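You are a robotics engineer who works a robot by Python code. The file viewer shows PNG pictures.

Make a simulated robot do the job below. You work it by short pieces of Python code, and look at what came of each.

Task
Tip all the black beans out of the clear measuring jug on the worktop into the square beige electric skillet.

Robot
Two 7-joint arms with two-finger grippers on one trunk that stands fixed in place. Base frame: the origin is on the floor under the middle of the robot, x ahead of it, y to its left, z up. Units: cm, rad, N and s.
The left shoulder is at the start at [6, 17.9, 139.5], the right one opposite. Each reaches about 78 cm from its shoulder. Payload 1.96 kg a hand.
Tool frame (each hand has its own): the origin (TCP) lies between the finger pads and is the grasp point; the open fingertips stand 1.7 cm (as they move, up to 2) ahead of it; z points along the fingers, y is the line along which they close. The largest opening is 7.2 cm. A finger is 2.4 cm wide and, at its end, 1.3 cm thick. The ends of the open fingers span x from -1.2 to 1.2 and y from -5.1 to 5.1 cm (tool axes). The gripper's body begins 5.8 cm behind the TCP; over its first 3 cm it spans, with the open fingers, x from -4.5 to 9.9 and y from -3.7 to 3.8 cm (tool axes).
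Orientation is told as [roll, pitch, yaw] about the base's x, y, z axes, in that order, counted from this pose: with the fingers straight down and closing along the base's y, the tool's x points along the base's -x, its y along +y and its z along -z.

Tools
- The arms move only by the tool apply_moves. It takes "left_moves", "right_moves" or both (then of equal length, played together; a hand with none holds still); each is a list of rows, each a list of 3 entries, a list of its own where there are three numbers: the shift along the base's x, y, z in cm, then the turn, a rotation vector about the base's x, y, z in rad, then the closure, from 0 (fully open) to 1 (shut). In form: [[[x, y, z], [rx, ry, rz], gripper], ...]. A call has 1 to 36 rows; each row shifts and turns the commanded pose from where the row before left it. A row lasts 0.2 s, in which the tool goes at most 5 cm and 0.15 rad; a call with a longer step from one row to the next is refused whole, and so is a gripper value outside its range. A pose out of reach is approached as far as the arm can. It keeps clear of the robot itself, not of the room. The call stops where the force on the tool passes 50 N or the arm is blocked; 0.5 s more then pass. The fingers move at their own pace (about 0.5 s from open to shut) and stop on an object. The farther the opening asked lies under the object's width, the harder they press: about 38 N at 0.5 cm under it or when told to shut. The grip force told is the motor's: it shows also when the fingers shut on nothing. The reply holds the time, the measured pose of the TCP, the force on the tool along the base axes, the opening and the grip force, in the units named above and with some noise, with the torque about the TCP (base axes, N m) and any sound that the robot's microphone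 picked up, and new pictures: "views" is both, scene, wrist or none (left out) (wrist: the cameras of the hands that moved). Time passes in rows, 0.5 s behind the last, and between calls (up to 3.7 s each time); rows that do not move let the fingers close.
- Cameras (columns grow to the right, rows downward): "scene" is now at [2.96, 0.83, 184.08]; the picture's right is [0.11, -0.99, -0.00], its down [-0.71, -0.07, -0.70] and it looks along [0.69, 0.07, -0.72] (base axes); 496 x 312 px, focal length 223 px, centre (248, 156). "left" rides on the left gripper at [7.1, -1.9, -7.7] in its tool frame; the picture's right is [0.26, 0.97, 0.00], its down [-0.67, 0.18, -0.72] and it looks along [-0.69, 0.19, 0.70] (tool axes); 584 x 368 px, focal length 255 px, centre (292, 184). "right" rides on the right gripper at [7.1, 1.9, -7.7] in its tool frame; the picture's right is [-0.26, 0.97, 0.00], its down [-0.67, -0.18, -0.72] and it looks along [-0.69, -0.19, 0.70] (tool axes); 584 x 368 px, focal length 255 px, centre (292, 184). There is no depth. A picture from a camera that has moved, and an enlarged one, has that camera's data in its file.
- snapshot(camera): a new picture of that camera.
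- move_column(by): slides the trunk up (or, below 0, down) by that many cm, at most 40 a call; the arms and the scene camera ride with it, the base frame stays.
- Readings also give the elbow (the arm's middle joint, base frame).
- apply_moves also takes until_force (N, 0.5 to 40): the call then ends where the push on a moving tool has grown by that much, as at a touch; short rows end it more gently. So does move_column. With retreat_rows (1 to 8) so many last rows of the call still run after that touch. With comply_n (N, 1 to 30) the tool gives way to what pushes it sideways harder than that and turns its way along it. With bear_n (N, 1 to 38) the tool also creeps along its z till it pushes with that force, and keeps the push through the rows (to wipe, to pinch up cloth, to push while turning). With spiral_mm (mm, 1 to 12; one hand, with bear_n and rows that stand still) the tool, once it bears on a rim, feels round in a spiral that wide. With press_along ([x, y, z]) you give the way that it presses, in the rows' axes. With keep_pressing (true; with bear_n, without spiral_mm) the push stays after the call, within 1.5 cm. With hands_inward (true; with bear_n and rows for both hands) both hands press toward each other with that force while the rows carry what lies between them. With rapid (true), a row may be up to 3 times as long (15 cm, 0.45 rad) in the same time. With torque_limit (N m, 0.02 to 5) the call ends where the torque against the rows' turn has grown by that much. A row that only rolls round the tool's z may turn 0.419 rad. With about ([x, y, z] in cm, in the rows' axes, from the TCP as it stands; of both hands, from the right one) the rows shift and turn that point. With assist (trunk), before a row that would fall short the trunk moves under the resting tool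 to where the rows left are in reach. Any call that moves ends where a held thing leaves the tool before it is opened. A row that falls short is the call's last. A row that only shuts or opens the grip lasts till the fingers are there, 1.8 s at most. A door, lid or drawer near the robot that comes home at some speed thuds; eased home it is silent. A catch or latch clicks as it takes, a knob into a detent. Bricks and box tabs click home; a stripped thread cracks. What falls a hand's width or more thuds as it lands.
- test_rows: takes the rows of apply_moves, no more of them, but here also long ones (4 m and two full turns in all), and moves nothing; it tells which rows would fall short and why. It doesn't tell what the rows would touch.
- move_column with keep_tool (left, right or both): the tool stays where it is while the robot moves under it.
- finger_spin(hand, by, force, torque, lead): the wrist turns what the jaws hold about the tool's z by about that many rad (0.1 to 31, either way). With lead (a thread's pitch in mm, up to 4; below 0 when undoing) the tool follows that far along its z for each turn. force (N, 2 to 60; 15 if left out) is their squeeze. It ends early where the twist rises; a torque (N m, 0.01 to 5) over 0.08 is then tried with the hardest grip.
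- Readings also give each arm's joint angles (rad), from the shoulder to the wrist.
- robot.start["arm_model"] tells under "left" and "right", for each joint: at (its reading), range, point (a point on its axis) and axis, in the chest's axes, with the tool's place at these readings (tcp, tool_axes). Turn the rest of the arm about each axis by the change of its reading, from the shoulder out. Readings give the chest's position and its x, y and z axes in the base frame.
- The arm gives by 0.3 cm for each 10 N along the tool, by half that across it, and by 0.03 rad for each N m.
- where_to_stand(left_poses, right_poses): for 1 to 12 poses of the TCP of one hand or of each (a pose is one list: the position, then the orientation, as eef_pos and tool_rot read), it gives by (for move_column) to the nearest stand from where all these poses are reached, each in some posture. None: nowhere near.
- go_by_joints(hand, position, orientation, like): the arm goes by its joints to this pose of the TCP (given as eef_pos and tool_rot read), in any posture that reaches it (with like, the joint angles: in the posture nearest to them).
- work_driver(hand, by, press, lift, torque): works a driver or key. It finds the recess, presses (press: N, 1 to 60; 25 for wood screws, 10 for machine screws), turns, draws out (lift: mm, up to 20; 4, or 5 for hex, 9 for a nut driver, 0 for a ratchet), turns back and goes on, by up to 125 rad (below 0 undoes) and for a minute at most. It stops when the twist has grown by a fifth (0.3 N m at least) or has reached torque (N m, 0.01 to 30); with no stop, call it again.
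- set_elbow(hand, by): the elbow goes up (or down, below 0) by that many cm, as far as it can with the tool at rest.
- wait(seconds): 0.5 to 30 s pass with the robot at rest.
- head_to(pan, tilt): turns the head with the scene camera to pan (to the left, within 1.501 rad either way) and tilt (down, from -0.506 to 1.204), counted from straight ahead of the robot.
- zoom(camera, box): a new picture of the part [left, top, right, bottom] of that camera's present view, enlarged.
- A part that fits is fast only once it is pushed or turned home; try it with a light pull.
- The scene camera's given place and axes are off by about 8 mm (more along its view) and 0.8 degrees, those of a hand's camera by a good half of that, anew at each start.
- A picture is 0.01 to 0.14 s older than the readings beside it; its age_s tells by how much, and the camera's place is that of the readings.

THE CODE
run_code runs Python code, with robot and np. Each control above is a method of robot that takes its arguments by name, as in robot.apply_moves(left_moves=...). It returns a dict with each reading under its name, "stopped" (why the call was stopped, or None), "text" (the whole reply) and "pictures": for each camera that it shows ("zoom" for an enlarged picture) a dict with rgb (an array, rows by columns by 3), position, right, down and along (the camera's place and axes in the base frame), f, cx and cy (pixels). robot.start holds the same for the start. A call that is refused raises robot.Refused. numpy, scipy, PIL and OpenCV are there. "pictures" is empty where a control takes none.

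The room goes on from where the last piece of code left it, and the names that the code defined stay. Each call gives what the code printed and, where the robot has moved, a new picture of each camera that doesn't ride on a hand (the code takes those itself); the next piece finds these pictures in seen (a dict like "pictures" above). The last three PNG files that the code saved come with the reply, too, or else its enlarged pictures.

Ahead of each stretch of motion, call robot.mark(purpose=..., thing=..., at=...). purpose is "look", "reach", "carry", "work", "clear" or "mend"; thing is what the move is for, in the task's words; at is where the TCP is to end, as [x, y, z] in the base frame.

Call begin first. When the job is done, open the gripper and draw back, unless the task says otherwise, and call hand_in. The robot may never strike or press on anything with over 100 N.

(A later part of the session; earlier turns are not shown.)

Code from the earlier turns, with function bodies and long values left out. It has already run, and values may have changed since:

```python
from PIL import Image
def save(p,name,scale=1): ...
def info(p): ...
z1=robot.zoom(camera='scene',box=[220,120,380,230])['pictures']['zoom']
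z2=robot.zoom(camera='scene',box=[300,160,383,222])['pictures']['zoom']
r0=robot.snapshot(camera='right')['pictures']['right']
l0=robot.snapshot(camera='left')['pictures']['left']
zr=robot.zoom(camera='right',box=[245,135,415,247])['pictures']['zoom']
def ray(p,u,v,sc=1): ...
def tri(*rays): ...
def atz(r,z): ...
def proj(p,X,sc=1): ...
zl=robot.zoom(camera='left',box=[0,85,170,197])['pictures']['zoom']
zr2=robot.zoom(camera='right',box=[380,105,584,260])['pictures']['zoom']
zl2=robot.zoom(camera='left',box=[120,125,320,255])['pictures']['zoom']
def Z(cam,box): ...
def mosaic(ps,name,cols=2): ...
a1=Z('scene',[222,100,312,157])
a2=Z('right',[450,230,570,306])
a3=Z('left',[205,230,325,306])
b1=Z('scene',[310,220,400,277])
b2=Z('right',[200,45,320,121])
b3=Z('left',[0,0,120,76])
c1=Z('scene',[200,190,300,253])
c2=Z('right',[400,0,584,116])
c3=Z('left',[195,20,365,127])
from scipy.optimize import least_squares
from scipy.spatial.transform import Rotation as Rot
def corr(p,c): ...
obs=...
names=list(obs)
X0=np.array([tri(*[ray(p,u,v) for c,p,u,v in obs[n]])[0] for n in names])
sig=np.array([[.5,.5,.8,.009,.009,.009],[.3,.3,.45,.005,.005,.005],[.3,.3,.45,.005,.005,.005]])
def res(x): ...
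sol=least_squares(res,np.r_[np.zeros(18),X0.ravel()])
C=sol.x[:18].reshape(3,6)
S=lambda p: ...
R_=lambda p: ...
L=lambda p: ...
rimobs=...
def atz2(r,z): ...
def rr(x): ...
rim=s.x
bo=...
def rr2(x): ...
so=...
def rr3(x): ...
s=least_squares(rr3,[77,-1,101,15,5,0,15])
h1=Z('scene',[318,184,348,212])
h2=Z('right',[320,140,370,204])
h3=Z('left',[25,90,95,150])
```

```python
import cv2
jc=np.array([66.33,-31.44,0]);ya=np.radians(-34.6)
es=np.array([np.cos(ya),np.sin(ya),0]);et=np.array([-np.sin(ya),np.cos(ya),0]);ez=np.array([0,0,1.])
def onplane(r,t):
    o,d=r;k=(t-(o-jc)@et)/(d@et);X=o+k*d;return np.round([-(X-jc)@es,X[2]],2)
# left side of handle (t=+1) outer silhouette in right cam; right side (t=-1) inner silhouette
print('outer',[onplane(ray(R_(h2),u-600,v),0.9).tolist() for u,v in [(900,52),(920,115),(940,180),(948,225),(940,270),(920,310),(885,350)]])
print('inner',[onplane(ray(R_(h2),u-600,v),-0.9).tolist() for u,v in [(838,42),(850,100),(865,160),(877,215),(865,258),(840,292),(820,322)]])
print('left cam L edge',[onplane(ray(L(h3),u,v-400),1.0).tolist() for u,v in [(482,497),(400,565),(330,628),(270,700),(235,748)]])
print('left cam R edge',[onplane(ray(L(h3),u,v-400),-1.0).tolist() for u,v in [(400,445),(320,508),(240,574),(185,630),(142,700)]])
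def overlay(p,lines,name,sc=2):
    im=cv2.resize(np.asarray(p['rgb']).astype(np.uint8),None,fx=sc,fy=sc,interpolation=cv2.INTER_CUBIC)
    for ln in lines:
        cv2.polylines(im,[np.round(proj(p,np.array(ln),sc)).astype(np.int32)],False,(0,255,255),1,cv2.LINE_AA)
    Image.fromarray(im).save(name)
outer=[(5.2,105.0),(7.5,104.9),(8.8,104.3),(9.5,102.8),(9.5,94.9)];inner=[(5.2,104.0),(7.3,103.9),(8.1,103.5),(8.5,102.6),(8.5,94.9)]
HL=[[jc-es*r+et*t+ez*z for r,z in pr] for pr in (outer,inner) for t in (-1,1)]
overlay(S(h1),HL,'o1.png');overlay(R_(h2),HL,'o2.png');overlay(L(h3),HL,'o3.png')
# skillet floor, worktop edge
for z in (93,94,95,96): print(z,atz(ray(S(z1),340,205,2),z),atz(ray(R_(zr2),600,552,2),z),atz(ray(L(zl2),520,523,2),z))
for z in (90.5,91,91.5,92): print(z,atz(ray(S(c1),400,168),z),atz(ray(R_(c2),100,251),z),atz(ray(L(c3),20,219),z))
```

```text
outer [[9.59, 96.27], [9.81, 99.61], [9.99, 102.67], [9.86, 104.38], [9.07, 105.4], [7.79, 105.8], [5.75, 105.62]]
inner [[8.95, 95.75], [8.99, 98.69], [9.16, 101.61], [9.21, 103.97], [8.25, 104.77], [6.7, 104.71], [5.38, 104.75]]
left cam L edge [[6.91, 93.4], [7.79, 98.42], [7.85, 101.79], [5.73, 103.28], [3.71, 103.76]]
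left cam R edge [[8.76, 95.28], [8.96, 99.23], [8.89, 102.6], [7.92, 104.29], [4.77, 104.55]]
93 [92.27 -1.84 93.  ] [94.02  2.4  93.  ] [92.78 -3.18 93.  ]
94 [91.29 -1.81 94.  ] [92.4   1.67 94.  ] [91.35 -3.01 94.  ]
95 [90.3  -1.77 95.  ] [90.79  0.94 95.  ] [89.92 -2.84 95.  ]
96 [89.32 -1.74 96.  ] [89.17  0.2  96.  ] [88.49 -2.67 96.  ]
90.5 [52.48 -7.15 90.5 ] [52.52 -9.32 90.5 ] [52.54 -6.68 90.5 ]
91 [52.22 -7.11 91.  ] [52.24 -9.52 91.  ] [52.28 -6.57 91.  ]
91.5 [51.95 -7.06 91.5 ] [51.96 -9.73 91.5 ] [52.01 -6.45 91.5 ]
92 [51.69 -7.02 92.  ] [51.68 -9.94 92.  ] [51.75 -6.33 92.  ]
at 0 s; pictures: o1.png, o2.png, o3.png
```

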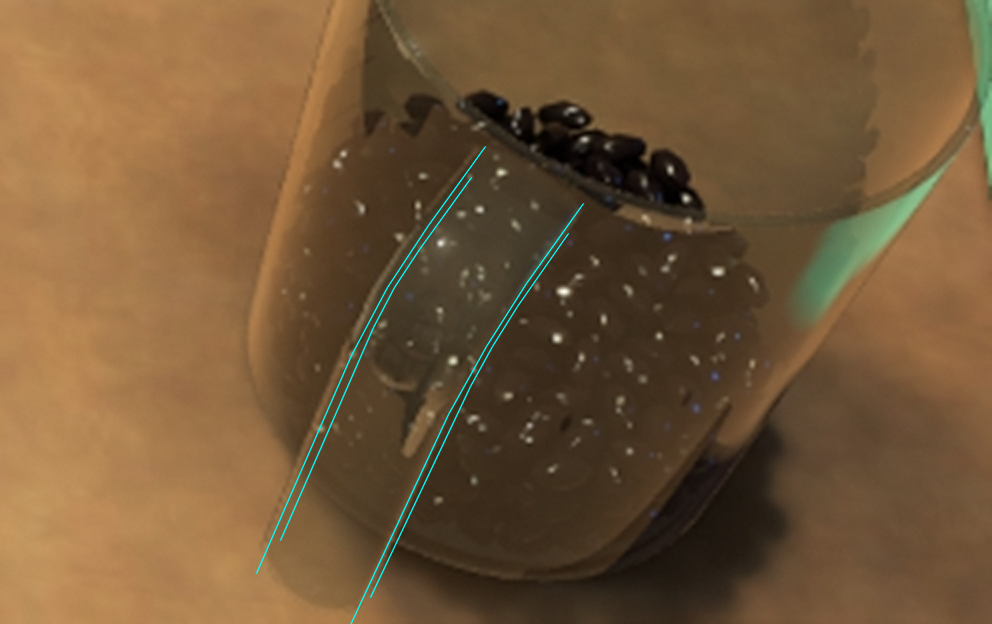

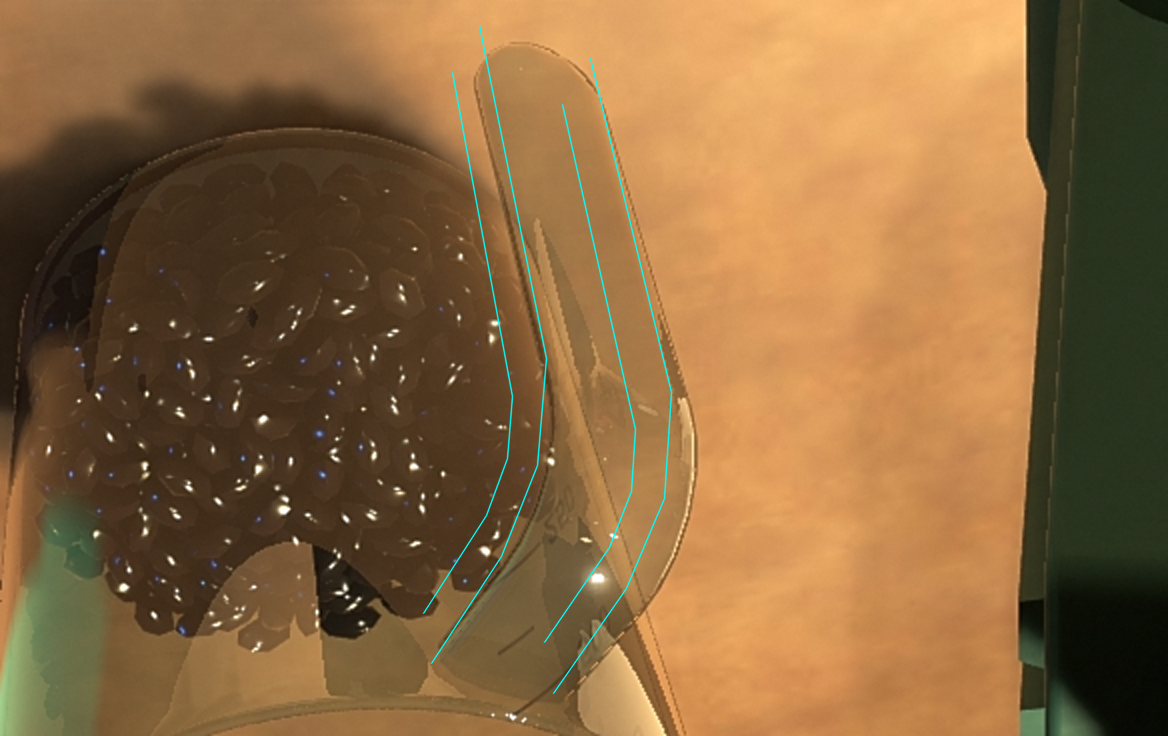

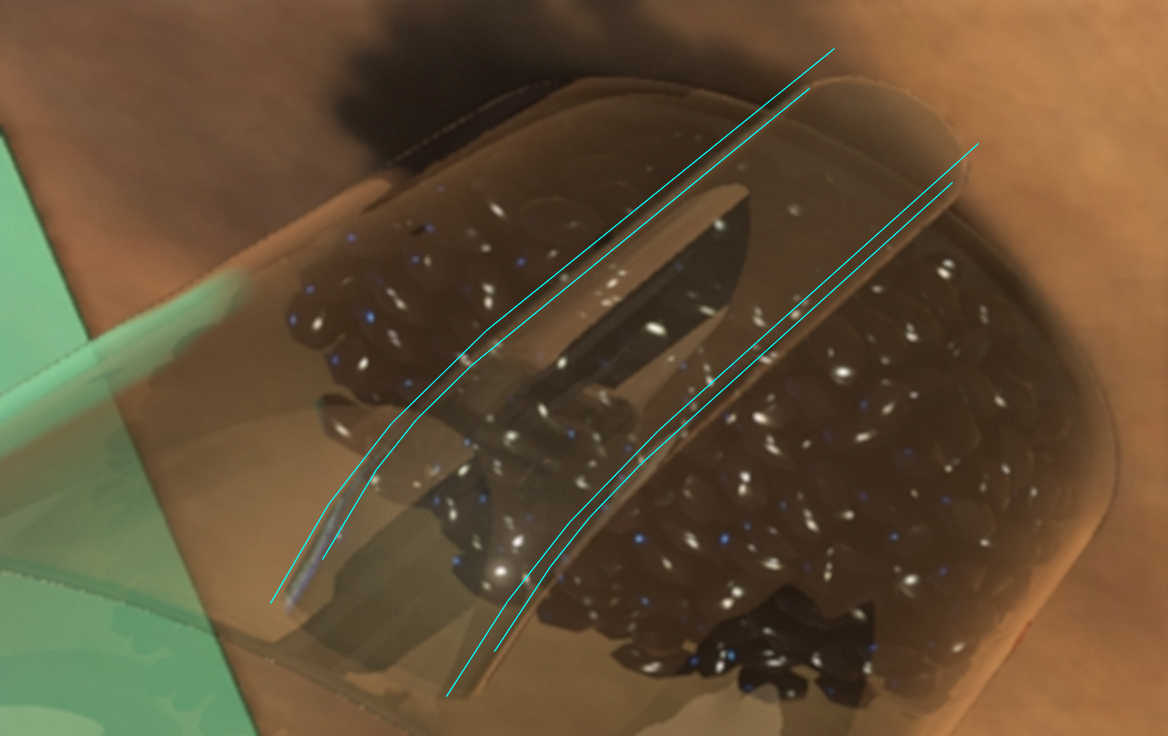

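```python
R0=np.diag([-1.,1,-1])
def Rz(a):return Rot.from_rotvec([0,0,a]).as_matrix()
def Ry(a):return Rot.from_rotvec([0,a,0]).as_matrix()
def Rx(a):return Rot.from_rotvec([a,0,0]).as_matrix()
D=np.radians
def rpy(R):return Rot.from_matrix(R@R0.T).as_euler('xyz')
def fromrpy(e):return Rot.from_euler('xyz',e).as_matrix()@R0
AM=robot.start['arm_model']
def fk(hand,q,cz=139.31):
    m=AM[hand];Rm=np.eye(3);t=np.zeros(3);pts=[];axs=[]
    for i in range(7):
        a=np.array(m['axis'][i]);p=np.array(m['point'][i])
        pts.append(Rm@p+t);axs.append(Rm@a)
        Ri=Rot.from_rotvec(a*(q[i]-m['at'][i])).as_matrix()
        t=Rm@(p-Ri@p)+t;Rm=Rm@Ri
    o=np.array([0.25,-0.05,cz])
    return Rm@np.array(m['tcp'])+t+o,Rm@np.array(m['tool_axes']).T,np.array(pts)+o,np.array(axs)
print(fk('right',AM['right']['at'])[:2])
J0=np.array([66.33,-31.44,91.3]);YJ=D(-35.3)
LIP=np.array([7.85,0,14.2])
def graspJ(alpha,flip=False,r=8.9,h=10.6):
    Rg=Ry(-(np.pi/2-alpha))@R0
    if flip:Rg=Rg@Rz(np.pi)
    return np.array([-r,0,h]),Rg
def tool_from_lip(lip,yaw,tilt,g,side=0):
    RJ=Rz(yaw+side)@Ry(tilt)@Rz(-side)
    return np.array(lip)+RJ@(g[0]-LIP),RJ@g[1]
def rows_from(p,Rm,poses,grip):
    rows=[]
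    for k,(p2,R2) in enumerate(poses):
        gk=grip[k] if hasattr(grip,'__len__') else grip
        rows.append([(np.array(p2)-p).tolist(),Rot.from_matrix(R2@Rm.T).as_rotvec().tolist(),float(gk)]);p,Rm=np.array(p2),R2
    return rows
pR=np.array(robot.start['right_eef_pos']);RR=fromrpy(robot.start['right_tool_rot'])
for al in (20,35):
  g=graspJ(D(al))
  pg,Rg=J0+Rz(YJ)@g[0],Rz(YJ)@g[1]
  for yw in (45,70,90):
    d=np.array([np.cos(D(yw)),np.sin(D(yw)),0]);c=np.array([76.5,-1.4,0])
    poses=[(pg-7*Rg[:,2],Rg),(pg,Rg),(pg+[0,0,14],Rg)]+[tool_from_lip(c-3*d+[0,0,z],D(yw),D(t),g) for t,z in ((30,115),(60,108),(90,103),(110,103),(125,103))]
    r=robot.test_rows(right_moves=rows_from(pR,RR,poses,0))
    print(al,yw,r['text'])
    print(robot.where_to_stand(right_poses=[list(p)+list(rpy(R)) for p,R in poses])['text'])
```

```text
(array([ 36.08, -29.12, 125.65]), array([[-1.e+00, -1.e-04,  9.e-04],
       [-1.e-04,  1.e+00, -7.e-04],
       [-9.e-04, -7.e-04, -1.e+00]]))
20 45 right hand would fall short: row 6, 7, 8 (row 6: the arm is stretched; short by 7.5 cm and 0.489 rad; no clear posture reaches the last pose from here; with assist the robot looks for a place from which the rows are in reach)
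by: None
20 70 right hand would fall short: row 4, 5, 6, 7, 8 (row 4: the arm is stretched; short by 0.9 cm and 0.122 rad; no clear posture reaches the last pose from here; with assist the robot looks for a place from which the rows are in reach)
by: None
20 90 right hand would fall short: row 4, 5, 6, 7, 8 (row 4: the arm is stretched; short by 5.4 cm and 0.611 rad; no clear posture reaches the last pose from here; with assist the robot looks for a place from which the rows are in reach)
by: None
35 45 right hand would fall short: row 5, 6, 7, 8 (row 5: the arm is stretched; short by 1.4 cm and 0.14 rad; no clear posture reaches the last pose from here; with assist the robot looks for a place from which the rows are in reach)
by: None
35 70 right hand would fall short: row 4, 5, 6, 7, 8 (row 4: the arm is stretched; short by 1.3 cm and 0.175 rad; no clear posture reaches the last pose from here; with assist the robot looks for a place from which the rows are in reach)
by: None
35 90 right hand would fall short: row 4, 5, 6, 7, 8 (row 4: joint 6 at its end (1 is at the shoulder); short by 5.8 cm and 0.681 rad; no clear posture reaches the last pose from here; with assist the robot looks for a place from which the rows are in reach)
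by: None
at 0 s; pictures: scene
```

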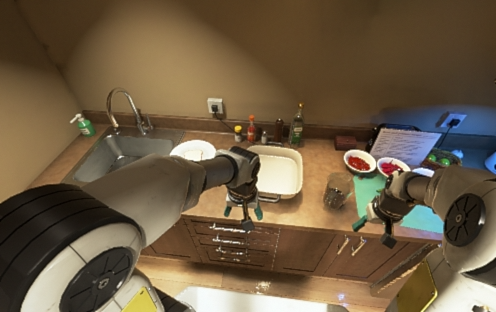

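```python
def graspB(alpha,r=9.3,h=9.2,t=0.0,flip=False):
    Rg=Rz(np.pi/2)@Ry(-(np.pi/2-alpha))@R0
    if flip:Rg=Rg@Rz(np.pi)
    return np.array([-r,t,h]),Rg
lo=np.array(AM['right']['range'])[:,0];hi=np.array(AM['right']['range'])[:,1]
def ik(p,R,q0,cz,hand='right'):
    def f(q):
        pp,RR_,_,_=fk(hand,q,cz)
        return np.r_[(pp-p),30*Rot.from_matrix(RR_@R.T).as_rotvec(),0.15*(q-q0)]
    s=least_squares(f,np.clip(q0,lo+.051,hi-.051),bounds=(lo+.05,hi-.05))
    return s.x,np.linalg.norm(s.fun[:6])
def interp(a,b,n):
    rv=Rot.from_matrix(b[1]@a[1].T).as_rotvec()
    return [(a[0]+(b[0]-a[0])*k/n,Rot.from_rotvec(rv*k/n).as_matrix()@a[1]) for k in range(1,n+1)]
def track(poses,q,cz,start,n=4,show=True):
    out=[]
    for P in poses:
        for p,R in interp(start,P,n): q,e=ik(p,R,q,cz)
        start=P;pts=fk('right',q,cz)[2];out.append(q)
        if show:print('  ',np.round(P[0],1),np.round(q,2),round(e,2),'elb',np.round(pts[3]),'wr',np.round(pts[5]))
    return out
q0=np.array(robot.start['right_joint angles'])
for al,yw in ((25,-35),(25,-55),(25,-75)):
    g=graspB(D(al));pg,Rg=J0+Rz(YJ)@g[0],Rz(YJ)@g[1]
    d=np.array([np.cos(D(yw)),np.sin(D(yw)),0]);c=np.array([76.5,-1.4,0])
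    poses=[(pg-7*Rg[:,2],Rg),(pg,Rg),(pg+[0,0,14],Rg)]+[tool_from_lip(c-b*d+[0,0,z],D(yw),D(t),g) for t,z,b in ((30,115,-3),(60,109,1),(90,103,2),(110,103,2),(125,103,2))]
    print(al,yw,robot.where_to_stand(right_poses=[list(p)+list(rpy(R)) for p,R in poses])['text'])
    print(robot.test_rows(right_moves=rows_from(pR,RR,poses,0))['text'])
    track(poses,q0,139.31-12,(pR-[0,0,12],RR))
f1=Z('scene',[345,180,425,250]);f2=Z('scene',[210,175,275,235])
mosaic([f1,f2],'m1.png')
print('door top',atz(ray(R_(r0),215,280,2),87),atz(ray(R_(r0),10,335,2),87))
```

```text
25 -35 by: None
right hand would fall short: row 6, 7, 8 (row 6: joint 6 at its end (1 is at the shoulder); short by 6.2 cm and 0.436 rad; no clear posture reaches the last pose from here; with assist the robot looks for a place from which the rows are in reach)
   [ 55.1 -31.2 103.5] [ 1.13  1.4   0.8   1.32  0.41  0.86 -2.1 ] 0.0 elb [ 20. -41. 130.] wr [ 45. -45. 111.]
   [ 58.7 -26.1 100.5] [ 0.98  1.5   0.82  1.22  0.43  0.77 -2.1 ] 0.0 elb [ 23. -39. 127.] wr [ 49. -40. 108.]
   [ 58.7 -26.1 114.5] [ 1.07  1.15  0.9   1.44  0.48  0.79 -1.9 ] 0.0 elb [ 21. -39. 137.] wr [ 49. -40. 122.]
   [ 64.7   6.8 119.2] [ 0.29  1.16  0.84  1.14  0.65  0.6  -1.17] 0.0 elb [ 31. -23. 136.] wr [ 58.  -9. 126.]
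   [ 65.1   6.6 121.4] [ 0.24  1.26  0.82  0.93  0.74  0.89 -0.75] 0.0 elb [ 32. -22. 134.] wr [ 61. -11. 125.]
   [ 70.8   2.6 120.2] [ 0.33  1.69  1.55  0.71  0.    0.91 -0.12] 4.33 elb [ 33. -23. 124.] wr [ 63. -15. 121.]
   [ 75.8  -0.9 120.8] [0.32 1.75 1.69 0.61 0.   0.91 0.15] 8.06 elb [ 32. -23. 123.] wr [ 63. -17. 120.]
   [ 79.6  -3.5 119.9] [0.29 1.81 1.8  0.52 0.   0.91 0.35] 10.57 elb [ 32. -22. 122.] wr [ 63. -19. 118.]
25 -55 by: None
right hand would fall short: row 6, 7, 8 (row 6: the arm is stretched; short by 2.3 cm and 0.157 rad; no clear posture reaches the last pose from here; with assist the robot looks for a place from which the rows are in reach)
   [ 55.1 -31.2 103.5] [ 1.13  1.4   0.8   1.32  0.41  0.86 -2.1 ] 0.0 elb [ 20. -41. 130.] wr [ 45. -45. 111.]
   [ 58.7 -26.1 100.5] [ 0.98  1.5   0.82  1.22  0.43  0.77 -2.1 ] 0.0 elb [ 23. -39. 127.] wr [ 49. -40. 108.]
   [ 58.7 -26.1 114.5] [ 1.07  1.15  0.9   1.44  0.48  0.79 -1.9 ] 0.0 elb [ 21. -39. 137.] wr [ 49. -40. 122.]
   [ 68.3  10.4 119.2] [ 0.15  1.15  0.84  1.15  0.9   0.16 -1.22] 0.0 elb [ 32. -19. 136.] wr [ 57.  -3. 126.]
   [ 68.5  10.  121.4] [ 0.19  1.22  0.86  1.06  1.03  0.41 -0.93] 0.0 elb [ 32. -20. 135.] wr [ 59.  -5. 125.]
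   [ 72.5   4.3 120.2] [ 0.13  1.47  0.8   0.6   1.05  0.79 -0.45] 0.0 elb [ 33. -19. 128.] wr [ 63. -12. 120.]
   [ 76.   -0.7 120.8] [ 0.1   1.69  1.33  0.24  0.53  0.91 -0.01] 1.98 elb [ 33. -17. 123.] wr [ 64. -16. 119.]
   [ 78.6  -4.5 119.9] [0.15 1.76 1.54 0.24 0.43 0.91 0.15] 4.2 elb [ 33. -18. 122.] wr [ 64. -19. 116.]
25 -75 by: None
right hand would fall short: row 7, 8 (row 7: the arm is stretched; short by 4.1 cm and 0.244 rad; the last pose is in reach with the trunk moved by -10.0 cm; with assist the robot looks for a place from which the rows are in reach)
   [ 55.1 -31.2 103.5] [ 1.13  1.4   0.8   1.32  0.41  0.86 -2.1 ] 0.0 elb [ 20. -41. 130.] wr [ 45. -45. 111.]
   [ 58.7 -26.1 100.5] [ 0.98  1.5   0.82  1.22  0.43  0.77 -2.1 ] 0.0 elb [ 23. -39. 127.] wr [ 49. -40. 108.]
   [ 58.7 -26.1 114.5] [ 1.07  1.15  0.9   1.44  0.48  0.79 -1.9 ] 0.0 elb [ 21. -39. 137.] wr [ 49. -40. 122.]
   [ 72.8  12.5 119.2] [ 0.04  1.44  1.25  0.87  1.   -0.36 -1.61] 0.0 elb [ 33. -16. 130.] wr [ 57.   4. 126.]
   [ 72.9  12.  121.4] [ 0.14  1.57  1.49  0.91  0.95 -0.19 -1.37] 0.0 elb [ 33. -18. 127.] wr [ 58.   1. 125.]
   [ 74.7   5.4 120.2] [ 0.27  1.64  1.41  0.87  1.12  0.19 -1.08] 0.0 elb [ 33. -22. 125.] wr [ 60.  -7. 120.]
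   [ 76.3  -0.6 120.8] [ 0.3   1.65  1.33  0.76  1.15  0.42 -0.71] 0.0 elb [ 33. -23. 125.] wr [ 62. -12. 118.]
   [ 77.5  -5.  119.9] [ 0.27  1.71  1.3   0.57  1.15  0.6  -0.43] 0.0 elb [ 33. -22. 123.] wr [ 63. -16. 115.]
door top [ 50.12 -75.51  87.  ] [  50.31 -105.92   87.  ]
at 0 s; pictures: scene, m1.png
```

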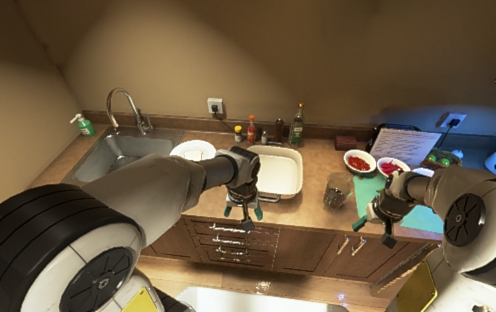

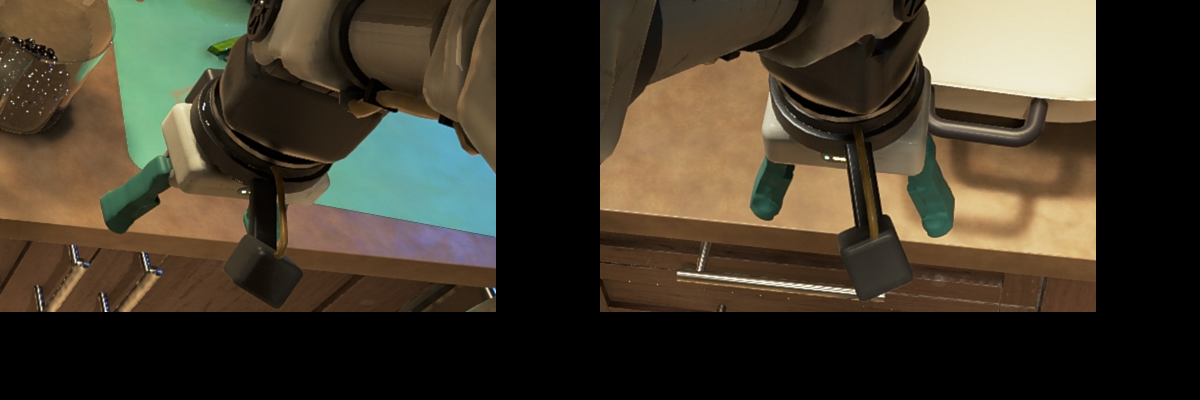

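```python
for al,yw in ((25,-82),(25,-90)):
    g=graspB(D(al));pg,Rg=J0+Rz(YJ)@g[0],Rz(YJ)@g[1]
    d=np.array([np.cos(D(yw)),np.sin(D(yw)),0]);c=np.array([75.8,-1.4,0])
    poses=[(pg-7*Rg[:,2],Rg),(pg,Rg),(pg+[0,0,14],Rg)]+[tool_from_lip(c-b*d+[0,0,z],D(yw),D(t),g) for t,z,b in ((30,115,-5),(60,109,1),(75,105,3),(90,102,3.5),(110,102,3.5),(125,102,3.5),(138,102,3.5))]
    print(al,yw,robot.where_to_stand(right_poses=[list(p)+list(rpy(R)) for p,R in poses])['text'])
    for by in (-12,-16):
        print(by);track(poses,q0,139.31+by,(pR+[0,0,by],RR))
```

```text
25 -82 by: None
-12
   [ 55.1 -31.2 103.5] [ 1.13  1.4   0.8   1.32  0.41  0.86 -2.1 ] 0.0 elb [ 20. -41. 130.] wr [ 45. -45. 111.]
   [ 58.7 -26.1 100.5] [ 0.98  1.5   0.82  1.22  0.43  0.77 -2.1 ] 0.0 elb [ 23. -39. 127.] wr [ 49. -40. 108.]
   [ 58.7 -26.1 114.5] [ 1.07  1.15  0.9   1.44  0.48  0.79 -1.9 ] 0.0 elb [ 21. -39. 137.] wr [ 49. -40. 122.]
   [ 74.1  10.8 119.2] [ 0.02  1.49  1.34  0.81  0.85 -0.47 -1.54] 0.0 elb [ 33. -15. 129.] wr [ 58.   5. 126.]
   [ 73.9  12.4 121.4] [ 0.07  1.63  1.61  0.85  0.62 -0.32 -1.14] 0.0 elb [ 33. -16. 126.] wr [ 58.   3. 125.]
   [ 74.1  10.7 120.3] [ 0.12  1.81  1.83  0.89  0.42 -0.23 -1.  ] 0.0 elb [ 33. -18. 122.] wr [ 58.   1. 122.]
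   [ 74.6   7.  119.2] [ 0.18  1.96  1.99  0.92  0.38 -0.09 -0.94] 0.0 elb [ 32. -19. 119.] wr [ 59.  -3. 119.]
   [ 75.5   0.9 119.8] [ 0.28  2.02  2.04  0.93  0.5   0.09 -0.81] 0.0 elb [ 31. -22. 117.] wr [ 60.  -9. 117.]
   [ 76.1  -3.6 118.9] [ 0.32  2.05  2.04  0.87  0.58  0.25 -0.67] 0.0 elb [ 30. -23. 116.] wr [ 60. -12. 114.]
   [ 76.6  -7.2 117.2] [ 0.32  2.07  2.04  0.75  0.65  0.41 -0.52] 0.0 elb [ 30. -23. 116.] wr [ 60. -15. 111.]
-16
   [ 55.1 -31.2 103.5] [ 1.1   1.24  0.73  1.4   0.57  0.89 -2.12] 0.0 elb [ 20. -40. 130.] wr [ 45. -45. 111.]
   [ 58.7 -26.1 100.5] [ 0.96  1.35  0.75  1.32  0.58  0.79 -2.12] 0.0 elb [ 23. -39. 127.] wr [ 49. -40. 108.]
   [ 58.7 -26.1 114.5] [ 1.03  1.    0.83  1.46  0.63  0.86 -1.91] 0.0 elb [ 21. -37. 136.] wr [ 49. -40. 122.]
   [ 74.1  10.8 119.2] [ 0.    1.37  1.25  0.81  1.05 -0.47 -1.6 ] 0.0 elb [ 33. -15. 128.] wr [ 58.   5. 126.]
   [ 73.9  12.4 121.4] [ 0.07  1.49  1.49  0.85  0.8  -0.32 -1.15] 0.0 elb [ 33. -16. 125.] wr [ 58.   3. 125.]
   [ 74.1  10.7 120.3] [ 0.14  1.68  1.73  0.91  0.54 -0.26 -0.95] 0.0 elb [ 33. -18. 121.] wr [ 58.   1. 122.]
   [ 74.6   7.  119.2] [ 0.21  1.85  1.93  0.96  0.43 -0.15 -0.88] 0.0 elb [ 32. -20. 117.] wr [ 59.  -3. 119.]
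   [ 75.5   0.9 119.8] [ 0.31  1.95  2.03  0.99  0.53  0.01 -0.78] 0.0 elb [ 31. -23. 115.] wr [ 60.  -9. 117.]
   [ 76.1  -3.6 118.9] [ 0.35  2.01  2.06  0.95  0.61  0.16 -0.67] 0.0 elb [ 31. -24. 113.] wr [ 60. -12. 114.]
   [ 76.6  -7.2 117.2] [ 0.37  2.05  2.07  0.87  0.68  0.3  -0.55] 0.0 elb [ 30. -24. 112.] wr [ 60. -15. 111.]
25 -90 by: None
-12
   [ 55.1 -31.2 103.5] [ 1.13  1.4   0.8   1.32  0.41  0.86 -2.1 ] 0.0 elb [ 20. -41. 130.] wr [ 45. -45. 111.]
   [ 58.7 -26.1 100.5] [ 0.98  1.5   0.82  1.22  0.43  0.77 -2.1 ] 0.0 elb [ 23. -39. 127.] wr [ 49. -40. 108.]
   [ 58.7 -26.1 114.5] [ 1.07  1.15  0.9   1.44  0.48  0.79 -1.9 ] 0.0 elb [ 21. -39. 137.] wr [ 49. -40. 122.]
   [ 75.8  11.  119.2] [-0.18  1.56  1.44  0.5   0.81 -0.54 -1.59] 0.01 elb [ 32. -10. 127.] wr [ 59.   7. 126.]
   [ 75.8  12.5 121.4] [-0.09  1.62  1.61  0.61  0.5  -0.37 -1.01] 0.0 elb [ 33. -12. 126.] wr [ 59.   6. 125.]
   [ 75.8  10.9 120.3] [-0.    1.78  1.85  0.73  0.11 -0.31 -0.69] 0.0 elb [ 33. -14. 123.] wr [ 59.   3. 122.]
   [ 75.8   7.1 119.2] [ 0.07  1.99  2.15  0.86 -0.16 -0.21 -0.54] 0.0 elb [ 32. -17. 118.] wr [ 59.  -1. 119.]
   [ 75.8   0.9 119.8] [ 0.13  2.18  2.42  0.97 -0.21 -0.06 -0.46] 0.0 elb [ 30. -19. 114.] wr [ 59.  -7. 117.]
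   [ 75.8  -3.6 118.9] [ 0.16  2.26  2.52  0.98  0.33  0.08 -0.85] 0.0 elb [ 29. -19. 112.] wr [ 59. -10. 114.]
   [ 75.8  -7.3 117.2] [ 0.2   2.29  2.52  0.92  0.41  0.23 -0.73] 0.0 elb [ 28. -20. 112.] wr [ 59. -13. 111.]
-16
   [ 55.1 -31.2 103.5] [ 1.1   1.24  0.73  1.4   0.57  0.89 -2.12] 0.0 elb [ 20. -40. 130.] wr [ 45. -45. 111.]
   [ 58.7 -26.1 100.5] [ 0.96  1.35  0.75  1.32  0.58  0.79 -2.12] 0.0 elb [ 23. -39. 127.] wr [ 49. -40. 108.]
   [ 58.7 -26.1 114.5] [ 1.03  1.    0.83  1.46  0.63  0.86 -1.91] 0.0 elb [ 21. -37. 136.] wr [ 49. -40. 122.]
   [ 75.8  11.  119.2] [-0.19  1.47  1.37  0.48  0.98 -0.56 -1.67] 0.01 elb [ 32. -10. 125.] wr [ 59.   7. 126.]
   [ 75.8  12.5 121.4] [-0.09  1.51  1.5   0.61  0.71 -0.39 -1.07] 0.0 elb [ 33. -12. 125.] wr [ 59.   6. 125.]
   [ 75.8  10.9 120.3] [ 0.02  1.65  1.72  0.76  0.3  -0.34 -0.69] 0.0 elb [ 33. -15. 122.] wr [ 59.   3. 122.]
   [ 75.8   7.1 119.2] [ 0.13  1.87  2.    0.9  -0.02 -0.27 -0.5 ] 0.0 elb [ 33. -18. 117.] wr [ 59.  -1. 119.]
   [ 75.8   0.9 119.8] [ 0.2   2.08  2.29  1.03 -0.14 -0.15 -0.4 ] 0.0 elb [ 31. -20. 112.] wr [ 59.  -7. 117.]
   [ 75.8  -3.6 118.9] [ 0.18  2.22  2.51  1.05 -0.15 -0.02 -0.36] 0.0 elb [ 29. -20. 109.] wr [ 59. -10. 114.]
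   [ 75.8  -7.3 117.2] [ 0.24  2.25  2.46  1.02  0.73  0.14 -1.  ] 0.0 elb [ 29. -21. 108.] wr [ 59. -13. 111.]
at 0 s; pictures: scene
```

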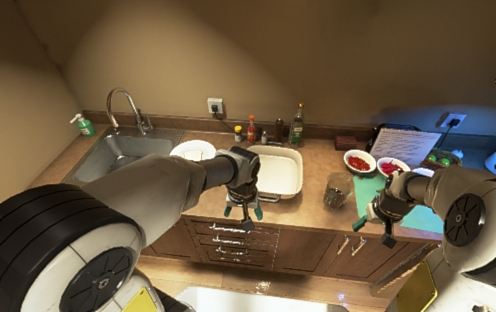

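```python
al,yw=25,-80
g=graspB(D(al));pg,Rg=J0+Rz(YJ)@g[0],Rz(YJ)@g[1]
d=np.array([np.cos(D(yw)),np.sin(D(yw)),0])
for cx in (75.8,73.5):
    c=np.array([cx,-1.4,0])
    poses=[(pg-7*Rg[:,2],Rg),(pg,Rg),(pg+[0,0,14],Rg)]+[tool_from_lip(c-b*d+[0,0,z],D(yw),D(t),g) for t,z,b in ((30,115,-5),(60,109,1),(75,105,3),(90,102,3.5),(110,102,3.5),(125,102,3.5),(138,102,3.5))]
    for p,R in poses: print(np.round(p,1),robot.where_to_stand(right_poses=[list(p)+list(rpy(R))])['text'])
    print(robot.where_to_stand(right_poses=[list(p)+list(rpy(R)) for p,R in poses])['text'])
    for by in (-10,-14,-18):
        print(by,robot.test_rows(right_moves=rows_from(pR,RR,[(p-[0,0,by],R) for p,R in poses],0))['text'])
```

```text
[ 55.1 -31.2 103.5] by: -30.0
[ 58.7 -26.1 100.5] by: -30.0
[ 58.7 -26.1 114.5] by: -10.0
[ 73.7  10.8 119.2] by: None
[ 73.4  12.3 121.4] by: None
[ 73.7  10.7 120.3] by: -10.0
[ 74.3   7.  119.2] by: -20.0
[ 75.4   0.9 119.8] by: -20.0
[ 76.2  -3.6 118.9] by: -20.0
[ 76.8  -7.2 117.2] by: -30.0
by: None
-10 every row is in reach
-14 every row is in reach
-18 every row is in reach
[ 55.1 -31.2 103.5] by: -30.0
[ 58.7 -26.1 100.5] by: -30.0
[ 58.7 -26.1 114.5] by: -10.0
[ 71.4  10.8 119.2] by: -10.0
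[ 71.1  12.3 121.4] by: -10.0
[ 71.4  10.7 120.3] by: -10.0
[ 72.    7.  119.2] by: -20.0
[ 73.1   0.9 119.8] by: -20.0
[ 73.9  -3.6 118.9] by: -20.0
[ 74.5  -7.2 117.2] by: -30.0
by: -20.0
-10 right hand would fall short: row 8 (row 8: the arm would meet the robot's body; short by 3.1 cm and 0.175 rad; another posture of the arm reaches the last pose; with assist the robot looks for a place from which the rows are in reach)
-14 every row is in reach
-18 every row is in reach
at 0 s; pictures: scene
```

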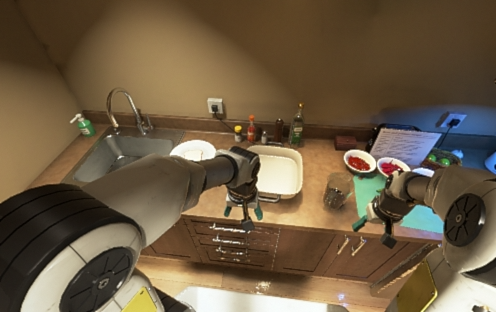

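```python
g=graspB(D(25),r=9.3,h=9.4);pg,Rg=J0+Rz(YJ)@g[0],Rz(YJ)@g[1]
pre=pg-6*Rg[:,2]
def st(r):
    print({k:r[k] for k in r if k.startswith('right') or k in('stopped','clock','chest position')})
    return np.array(r['right_eef_pos']),fromrpy(r['right_tool_rot'])
robot.mark(purpose='reach',thing='clear measuring jug',at=pg.tolist())
r=robot.move_column(by=-18);p1,R1=st(r)
def ease(s):return s*s*(3-2*s)
n=16;rv=Rot.from_matrix(Rg@R1.T).as_rotvec();ctrl=pre-5*Rg[:,2]
poses=[]
for k in range(1,n+1):
    s=ease(k/n)
    poses.append(((1-s)**2*p1+2*s*(1-s)*ctrl+s*s*pre,Rot.from_rotvec(rv*s).as_matrix()@R1))
rows=rows_from(p1,R1,poses,[min(0.63,0.63*(k+1)/8) for k in range(n)])
print(max(np.linalg.norm(x[1]) for x in rows))
t=robot.test_rows(right_moves=rows)['text'];print(t)
if 'every row' in t and r['stopped'] is None:
    r=robot.apply_moves(right_moves=rows,views='wrist');p2,R2=st(r);cmd=poses[-1]
    r1=r['pictures']['right'];save(r1,'r1.png',2)
```

```text
{'stopped': None, 'clock': 2.8, 'right_eef_pos': [36.13, -29.2, 107.78], 'right_tool_rot': [0.002, 0.001, 0.0], 'right_wrist_force': [-1.0, -0.5, -0.2], 'right_ft_torque': [-0.01, -0.01, -0.02], 'right_width': 7.21, 'right_grip_force': 0.1, 'right_joint angles': [0.398, 0.188, 0.04, 2.213, -0.012, 0.742, -0.351], 'right_elbow': [13.73, -21.09, 147.38], 'chest position': [0.1, -0.07, 121.52]}
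0.13505431463426246
every row is in reach
{'stopped': None, 'clock': 7.0, 'right_eef_pos': [55.35, -30.42, 103.14], 'right_tool_rot': [0.01, -1.132, 0.945], 'right_wrist_force': [0.1, 0.8, -0.2], 'right_ft_torque': [0.02, 0.02, 0.01], 'right_width': 2.64, 'right_grip_force': 0.1, 'right_joint angles': [1.101, 1.19, 0.75, 1.436, 0.585, 0.878, -2.098], 'right_elbow': [19.59, -40.04, 128.89], "right joints allow a turn about the tool's z of": [5.236, -1.745], 'chest position': [0.25, -0.23, 121.39]}
at 7 s; pictures: scene, r1.png
```

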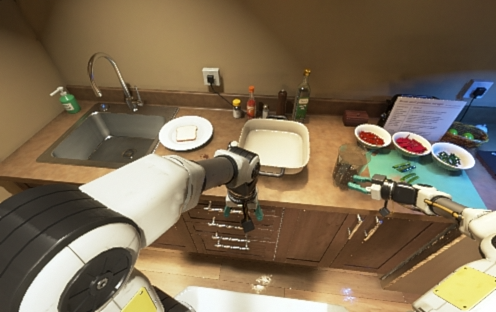

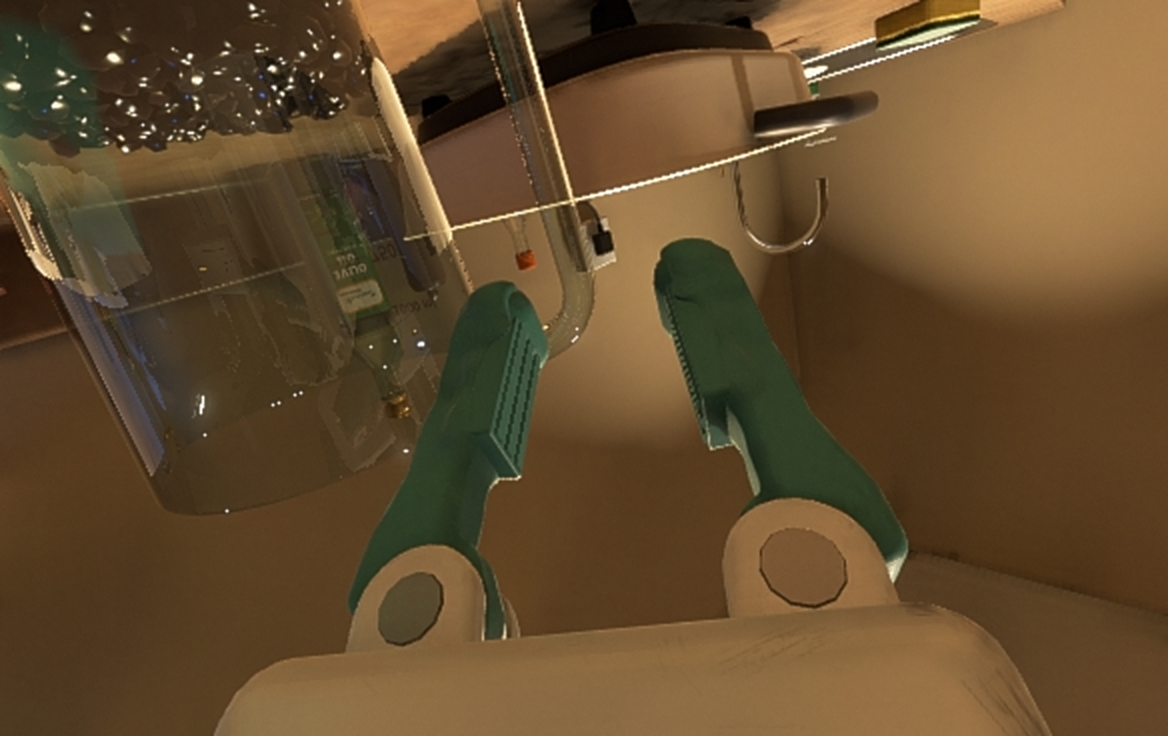

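```python
def J(x):return J0+Rz(YJ)@np.array(x,float)
outer=[(5.4,14.2),(7.6,14.3),(9.0,13.9),(9.75,12.8),(9.75,3.6)];inner=[(5.4,13.3),(7.4,13.4),(8.4,13.1),(8.85,12.4),(8.85,3.6)]
HL=[[J([-r_,t,z]) for r_,z in pr] for pr in (outer,inner) for t in (-.9,.9)]
circ=[J([5.78*np.cos(a),5.78*np.sin(a),14.77]) for a in np.linspace(0,2*np.pi,40)]
pads=[[p2+R2@np.array(x) for x in [(-1.0,s*1.32,-1.7),(1.0,s*1.32,-1.7),(1.0,s*1.32,1.9),(-1.0,s*1.32,1.9),(-1.0,s*1.32,-1.7)]] for s in(-1,1)]
overlay(R_(r1),HL+[circ]+pads+[[p2,pg]],'o1.png');overlay(r1,HL+[circ]+pads+[[p2,pg]],'o2.png')
print(proj(R_(r1),[106.13,11.57,109.35],2),proj(r1,[106.13,11.57,109.35],2))
zs=Z('scene',[320,140,410,205]);overlay(S(zs),HL+[circ]+pads+[[p2,pg]],'o3.png')
```

```text
[[533.04222959 270.85236439]] [[531.45059591 268.67901858]]
at 7 s; pictures: o1.png, o2.png, o3.png
```

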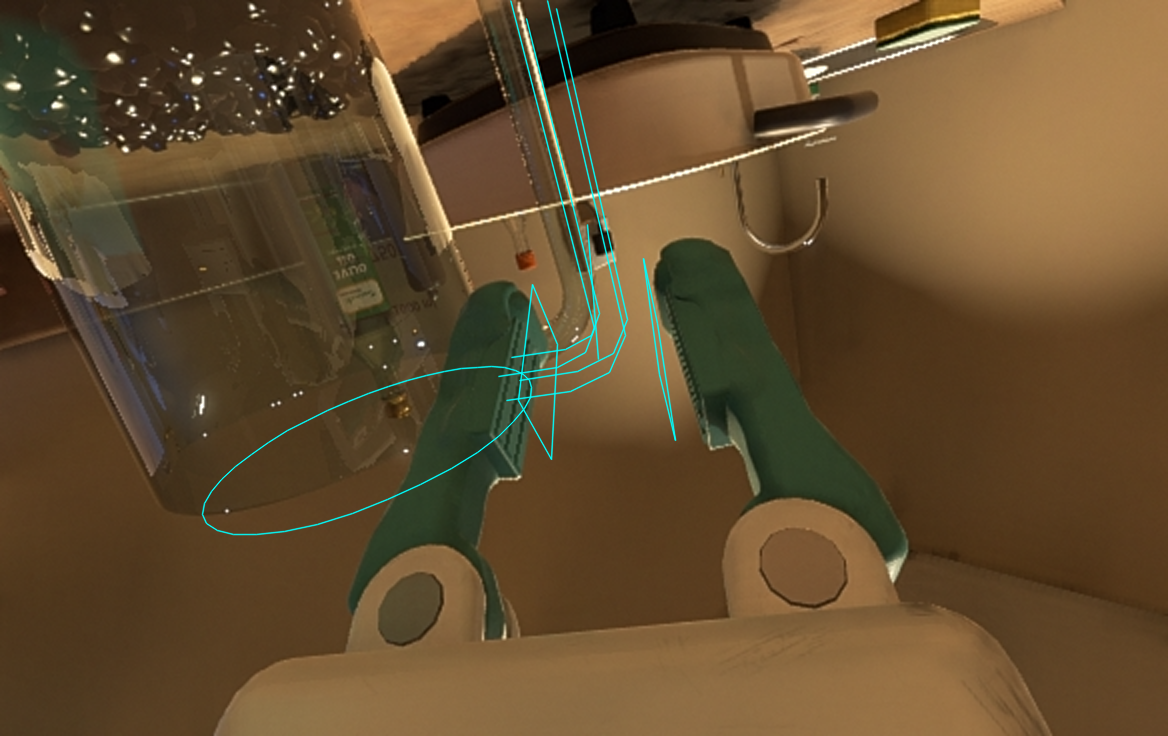

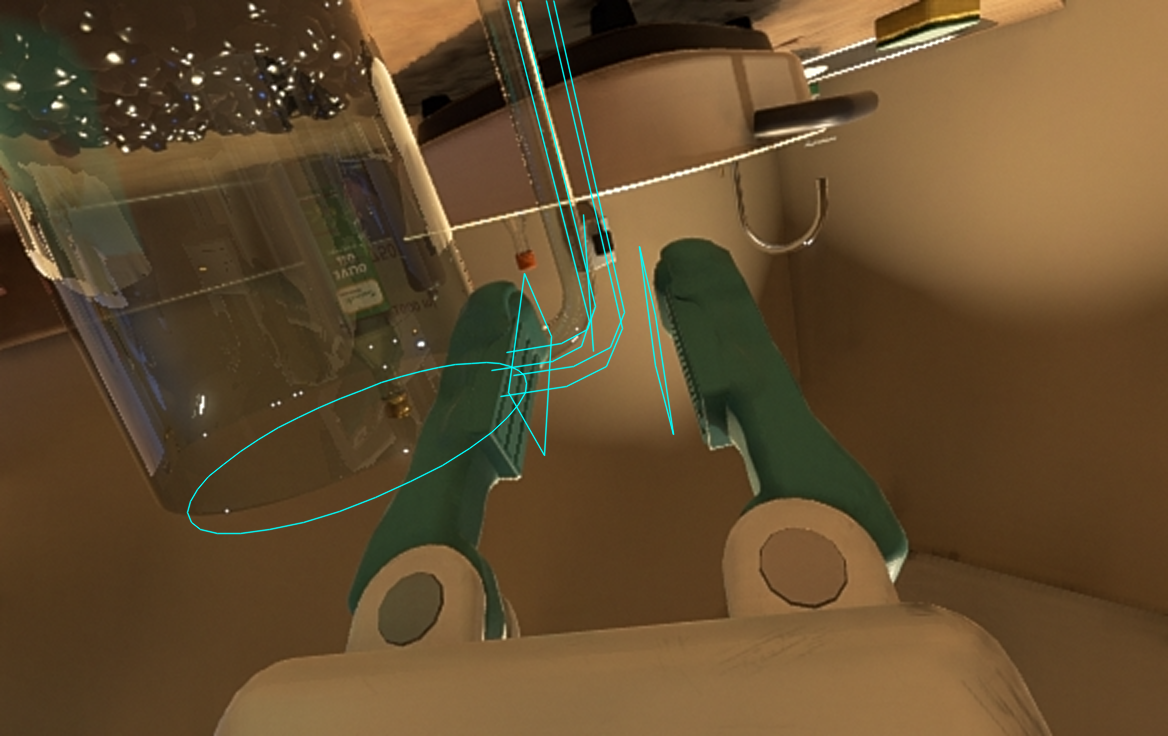

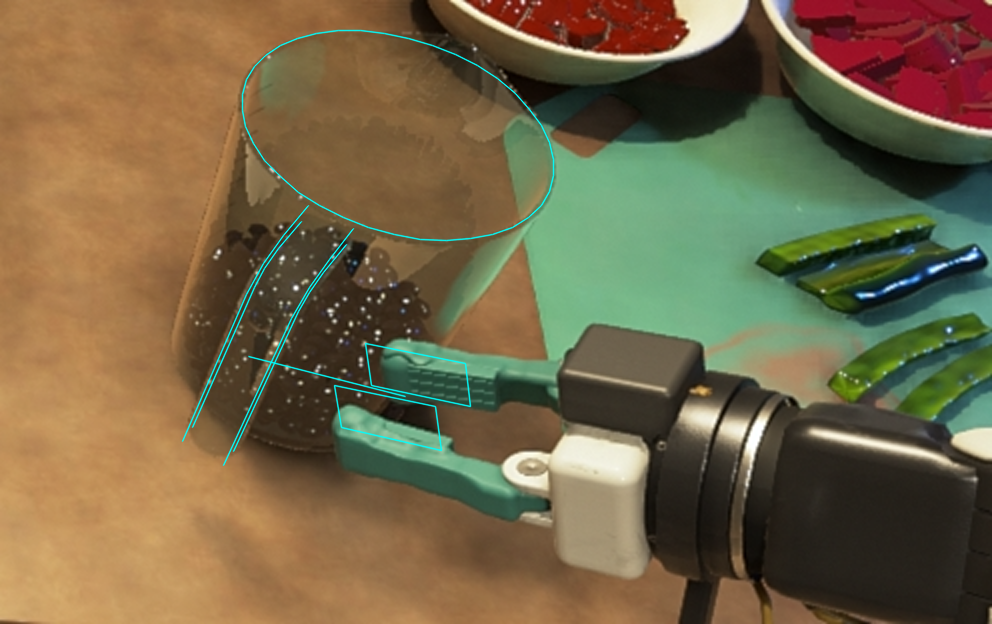

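```python
k1=Z('right',[215,105,415,245]);save(k1,'k1.png',2)
k2=Z('right',[190,0,350,190]);save(k2,'k2.png',2)
k3=Z('scene',[340,168,385,198]);save(k3,'k3.png',2)
```

```text
at 7 s; pictures: k1.png, k2.png, k3.png
```

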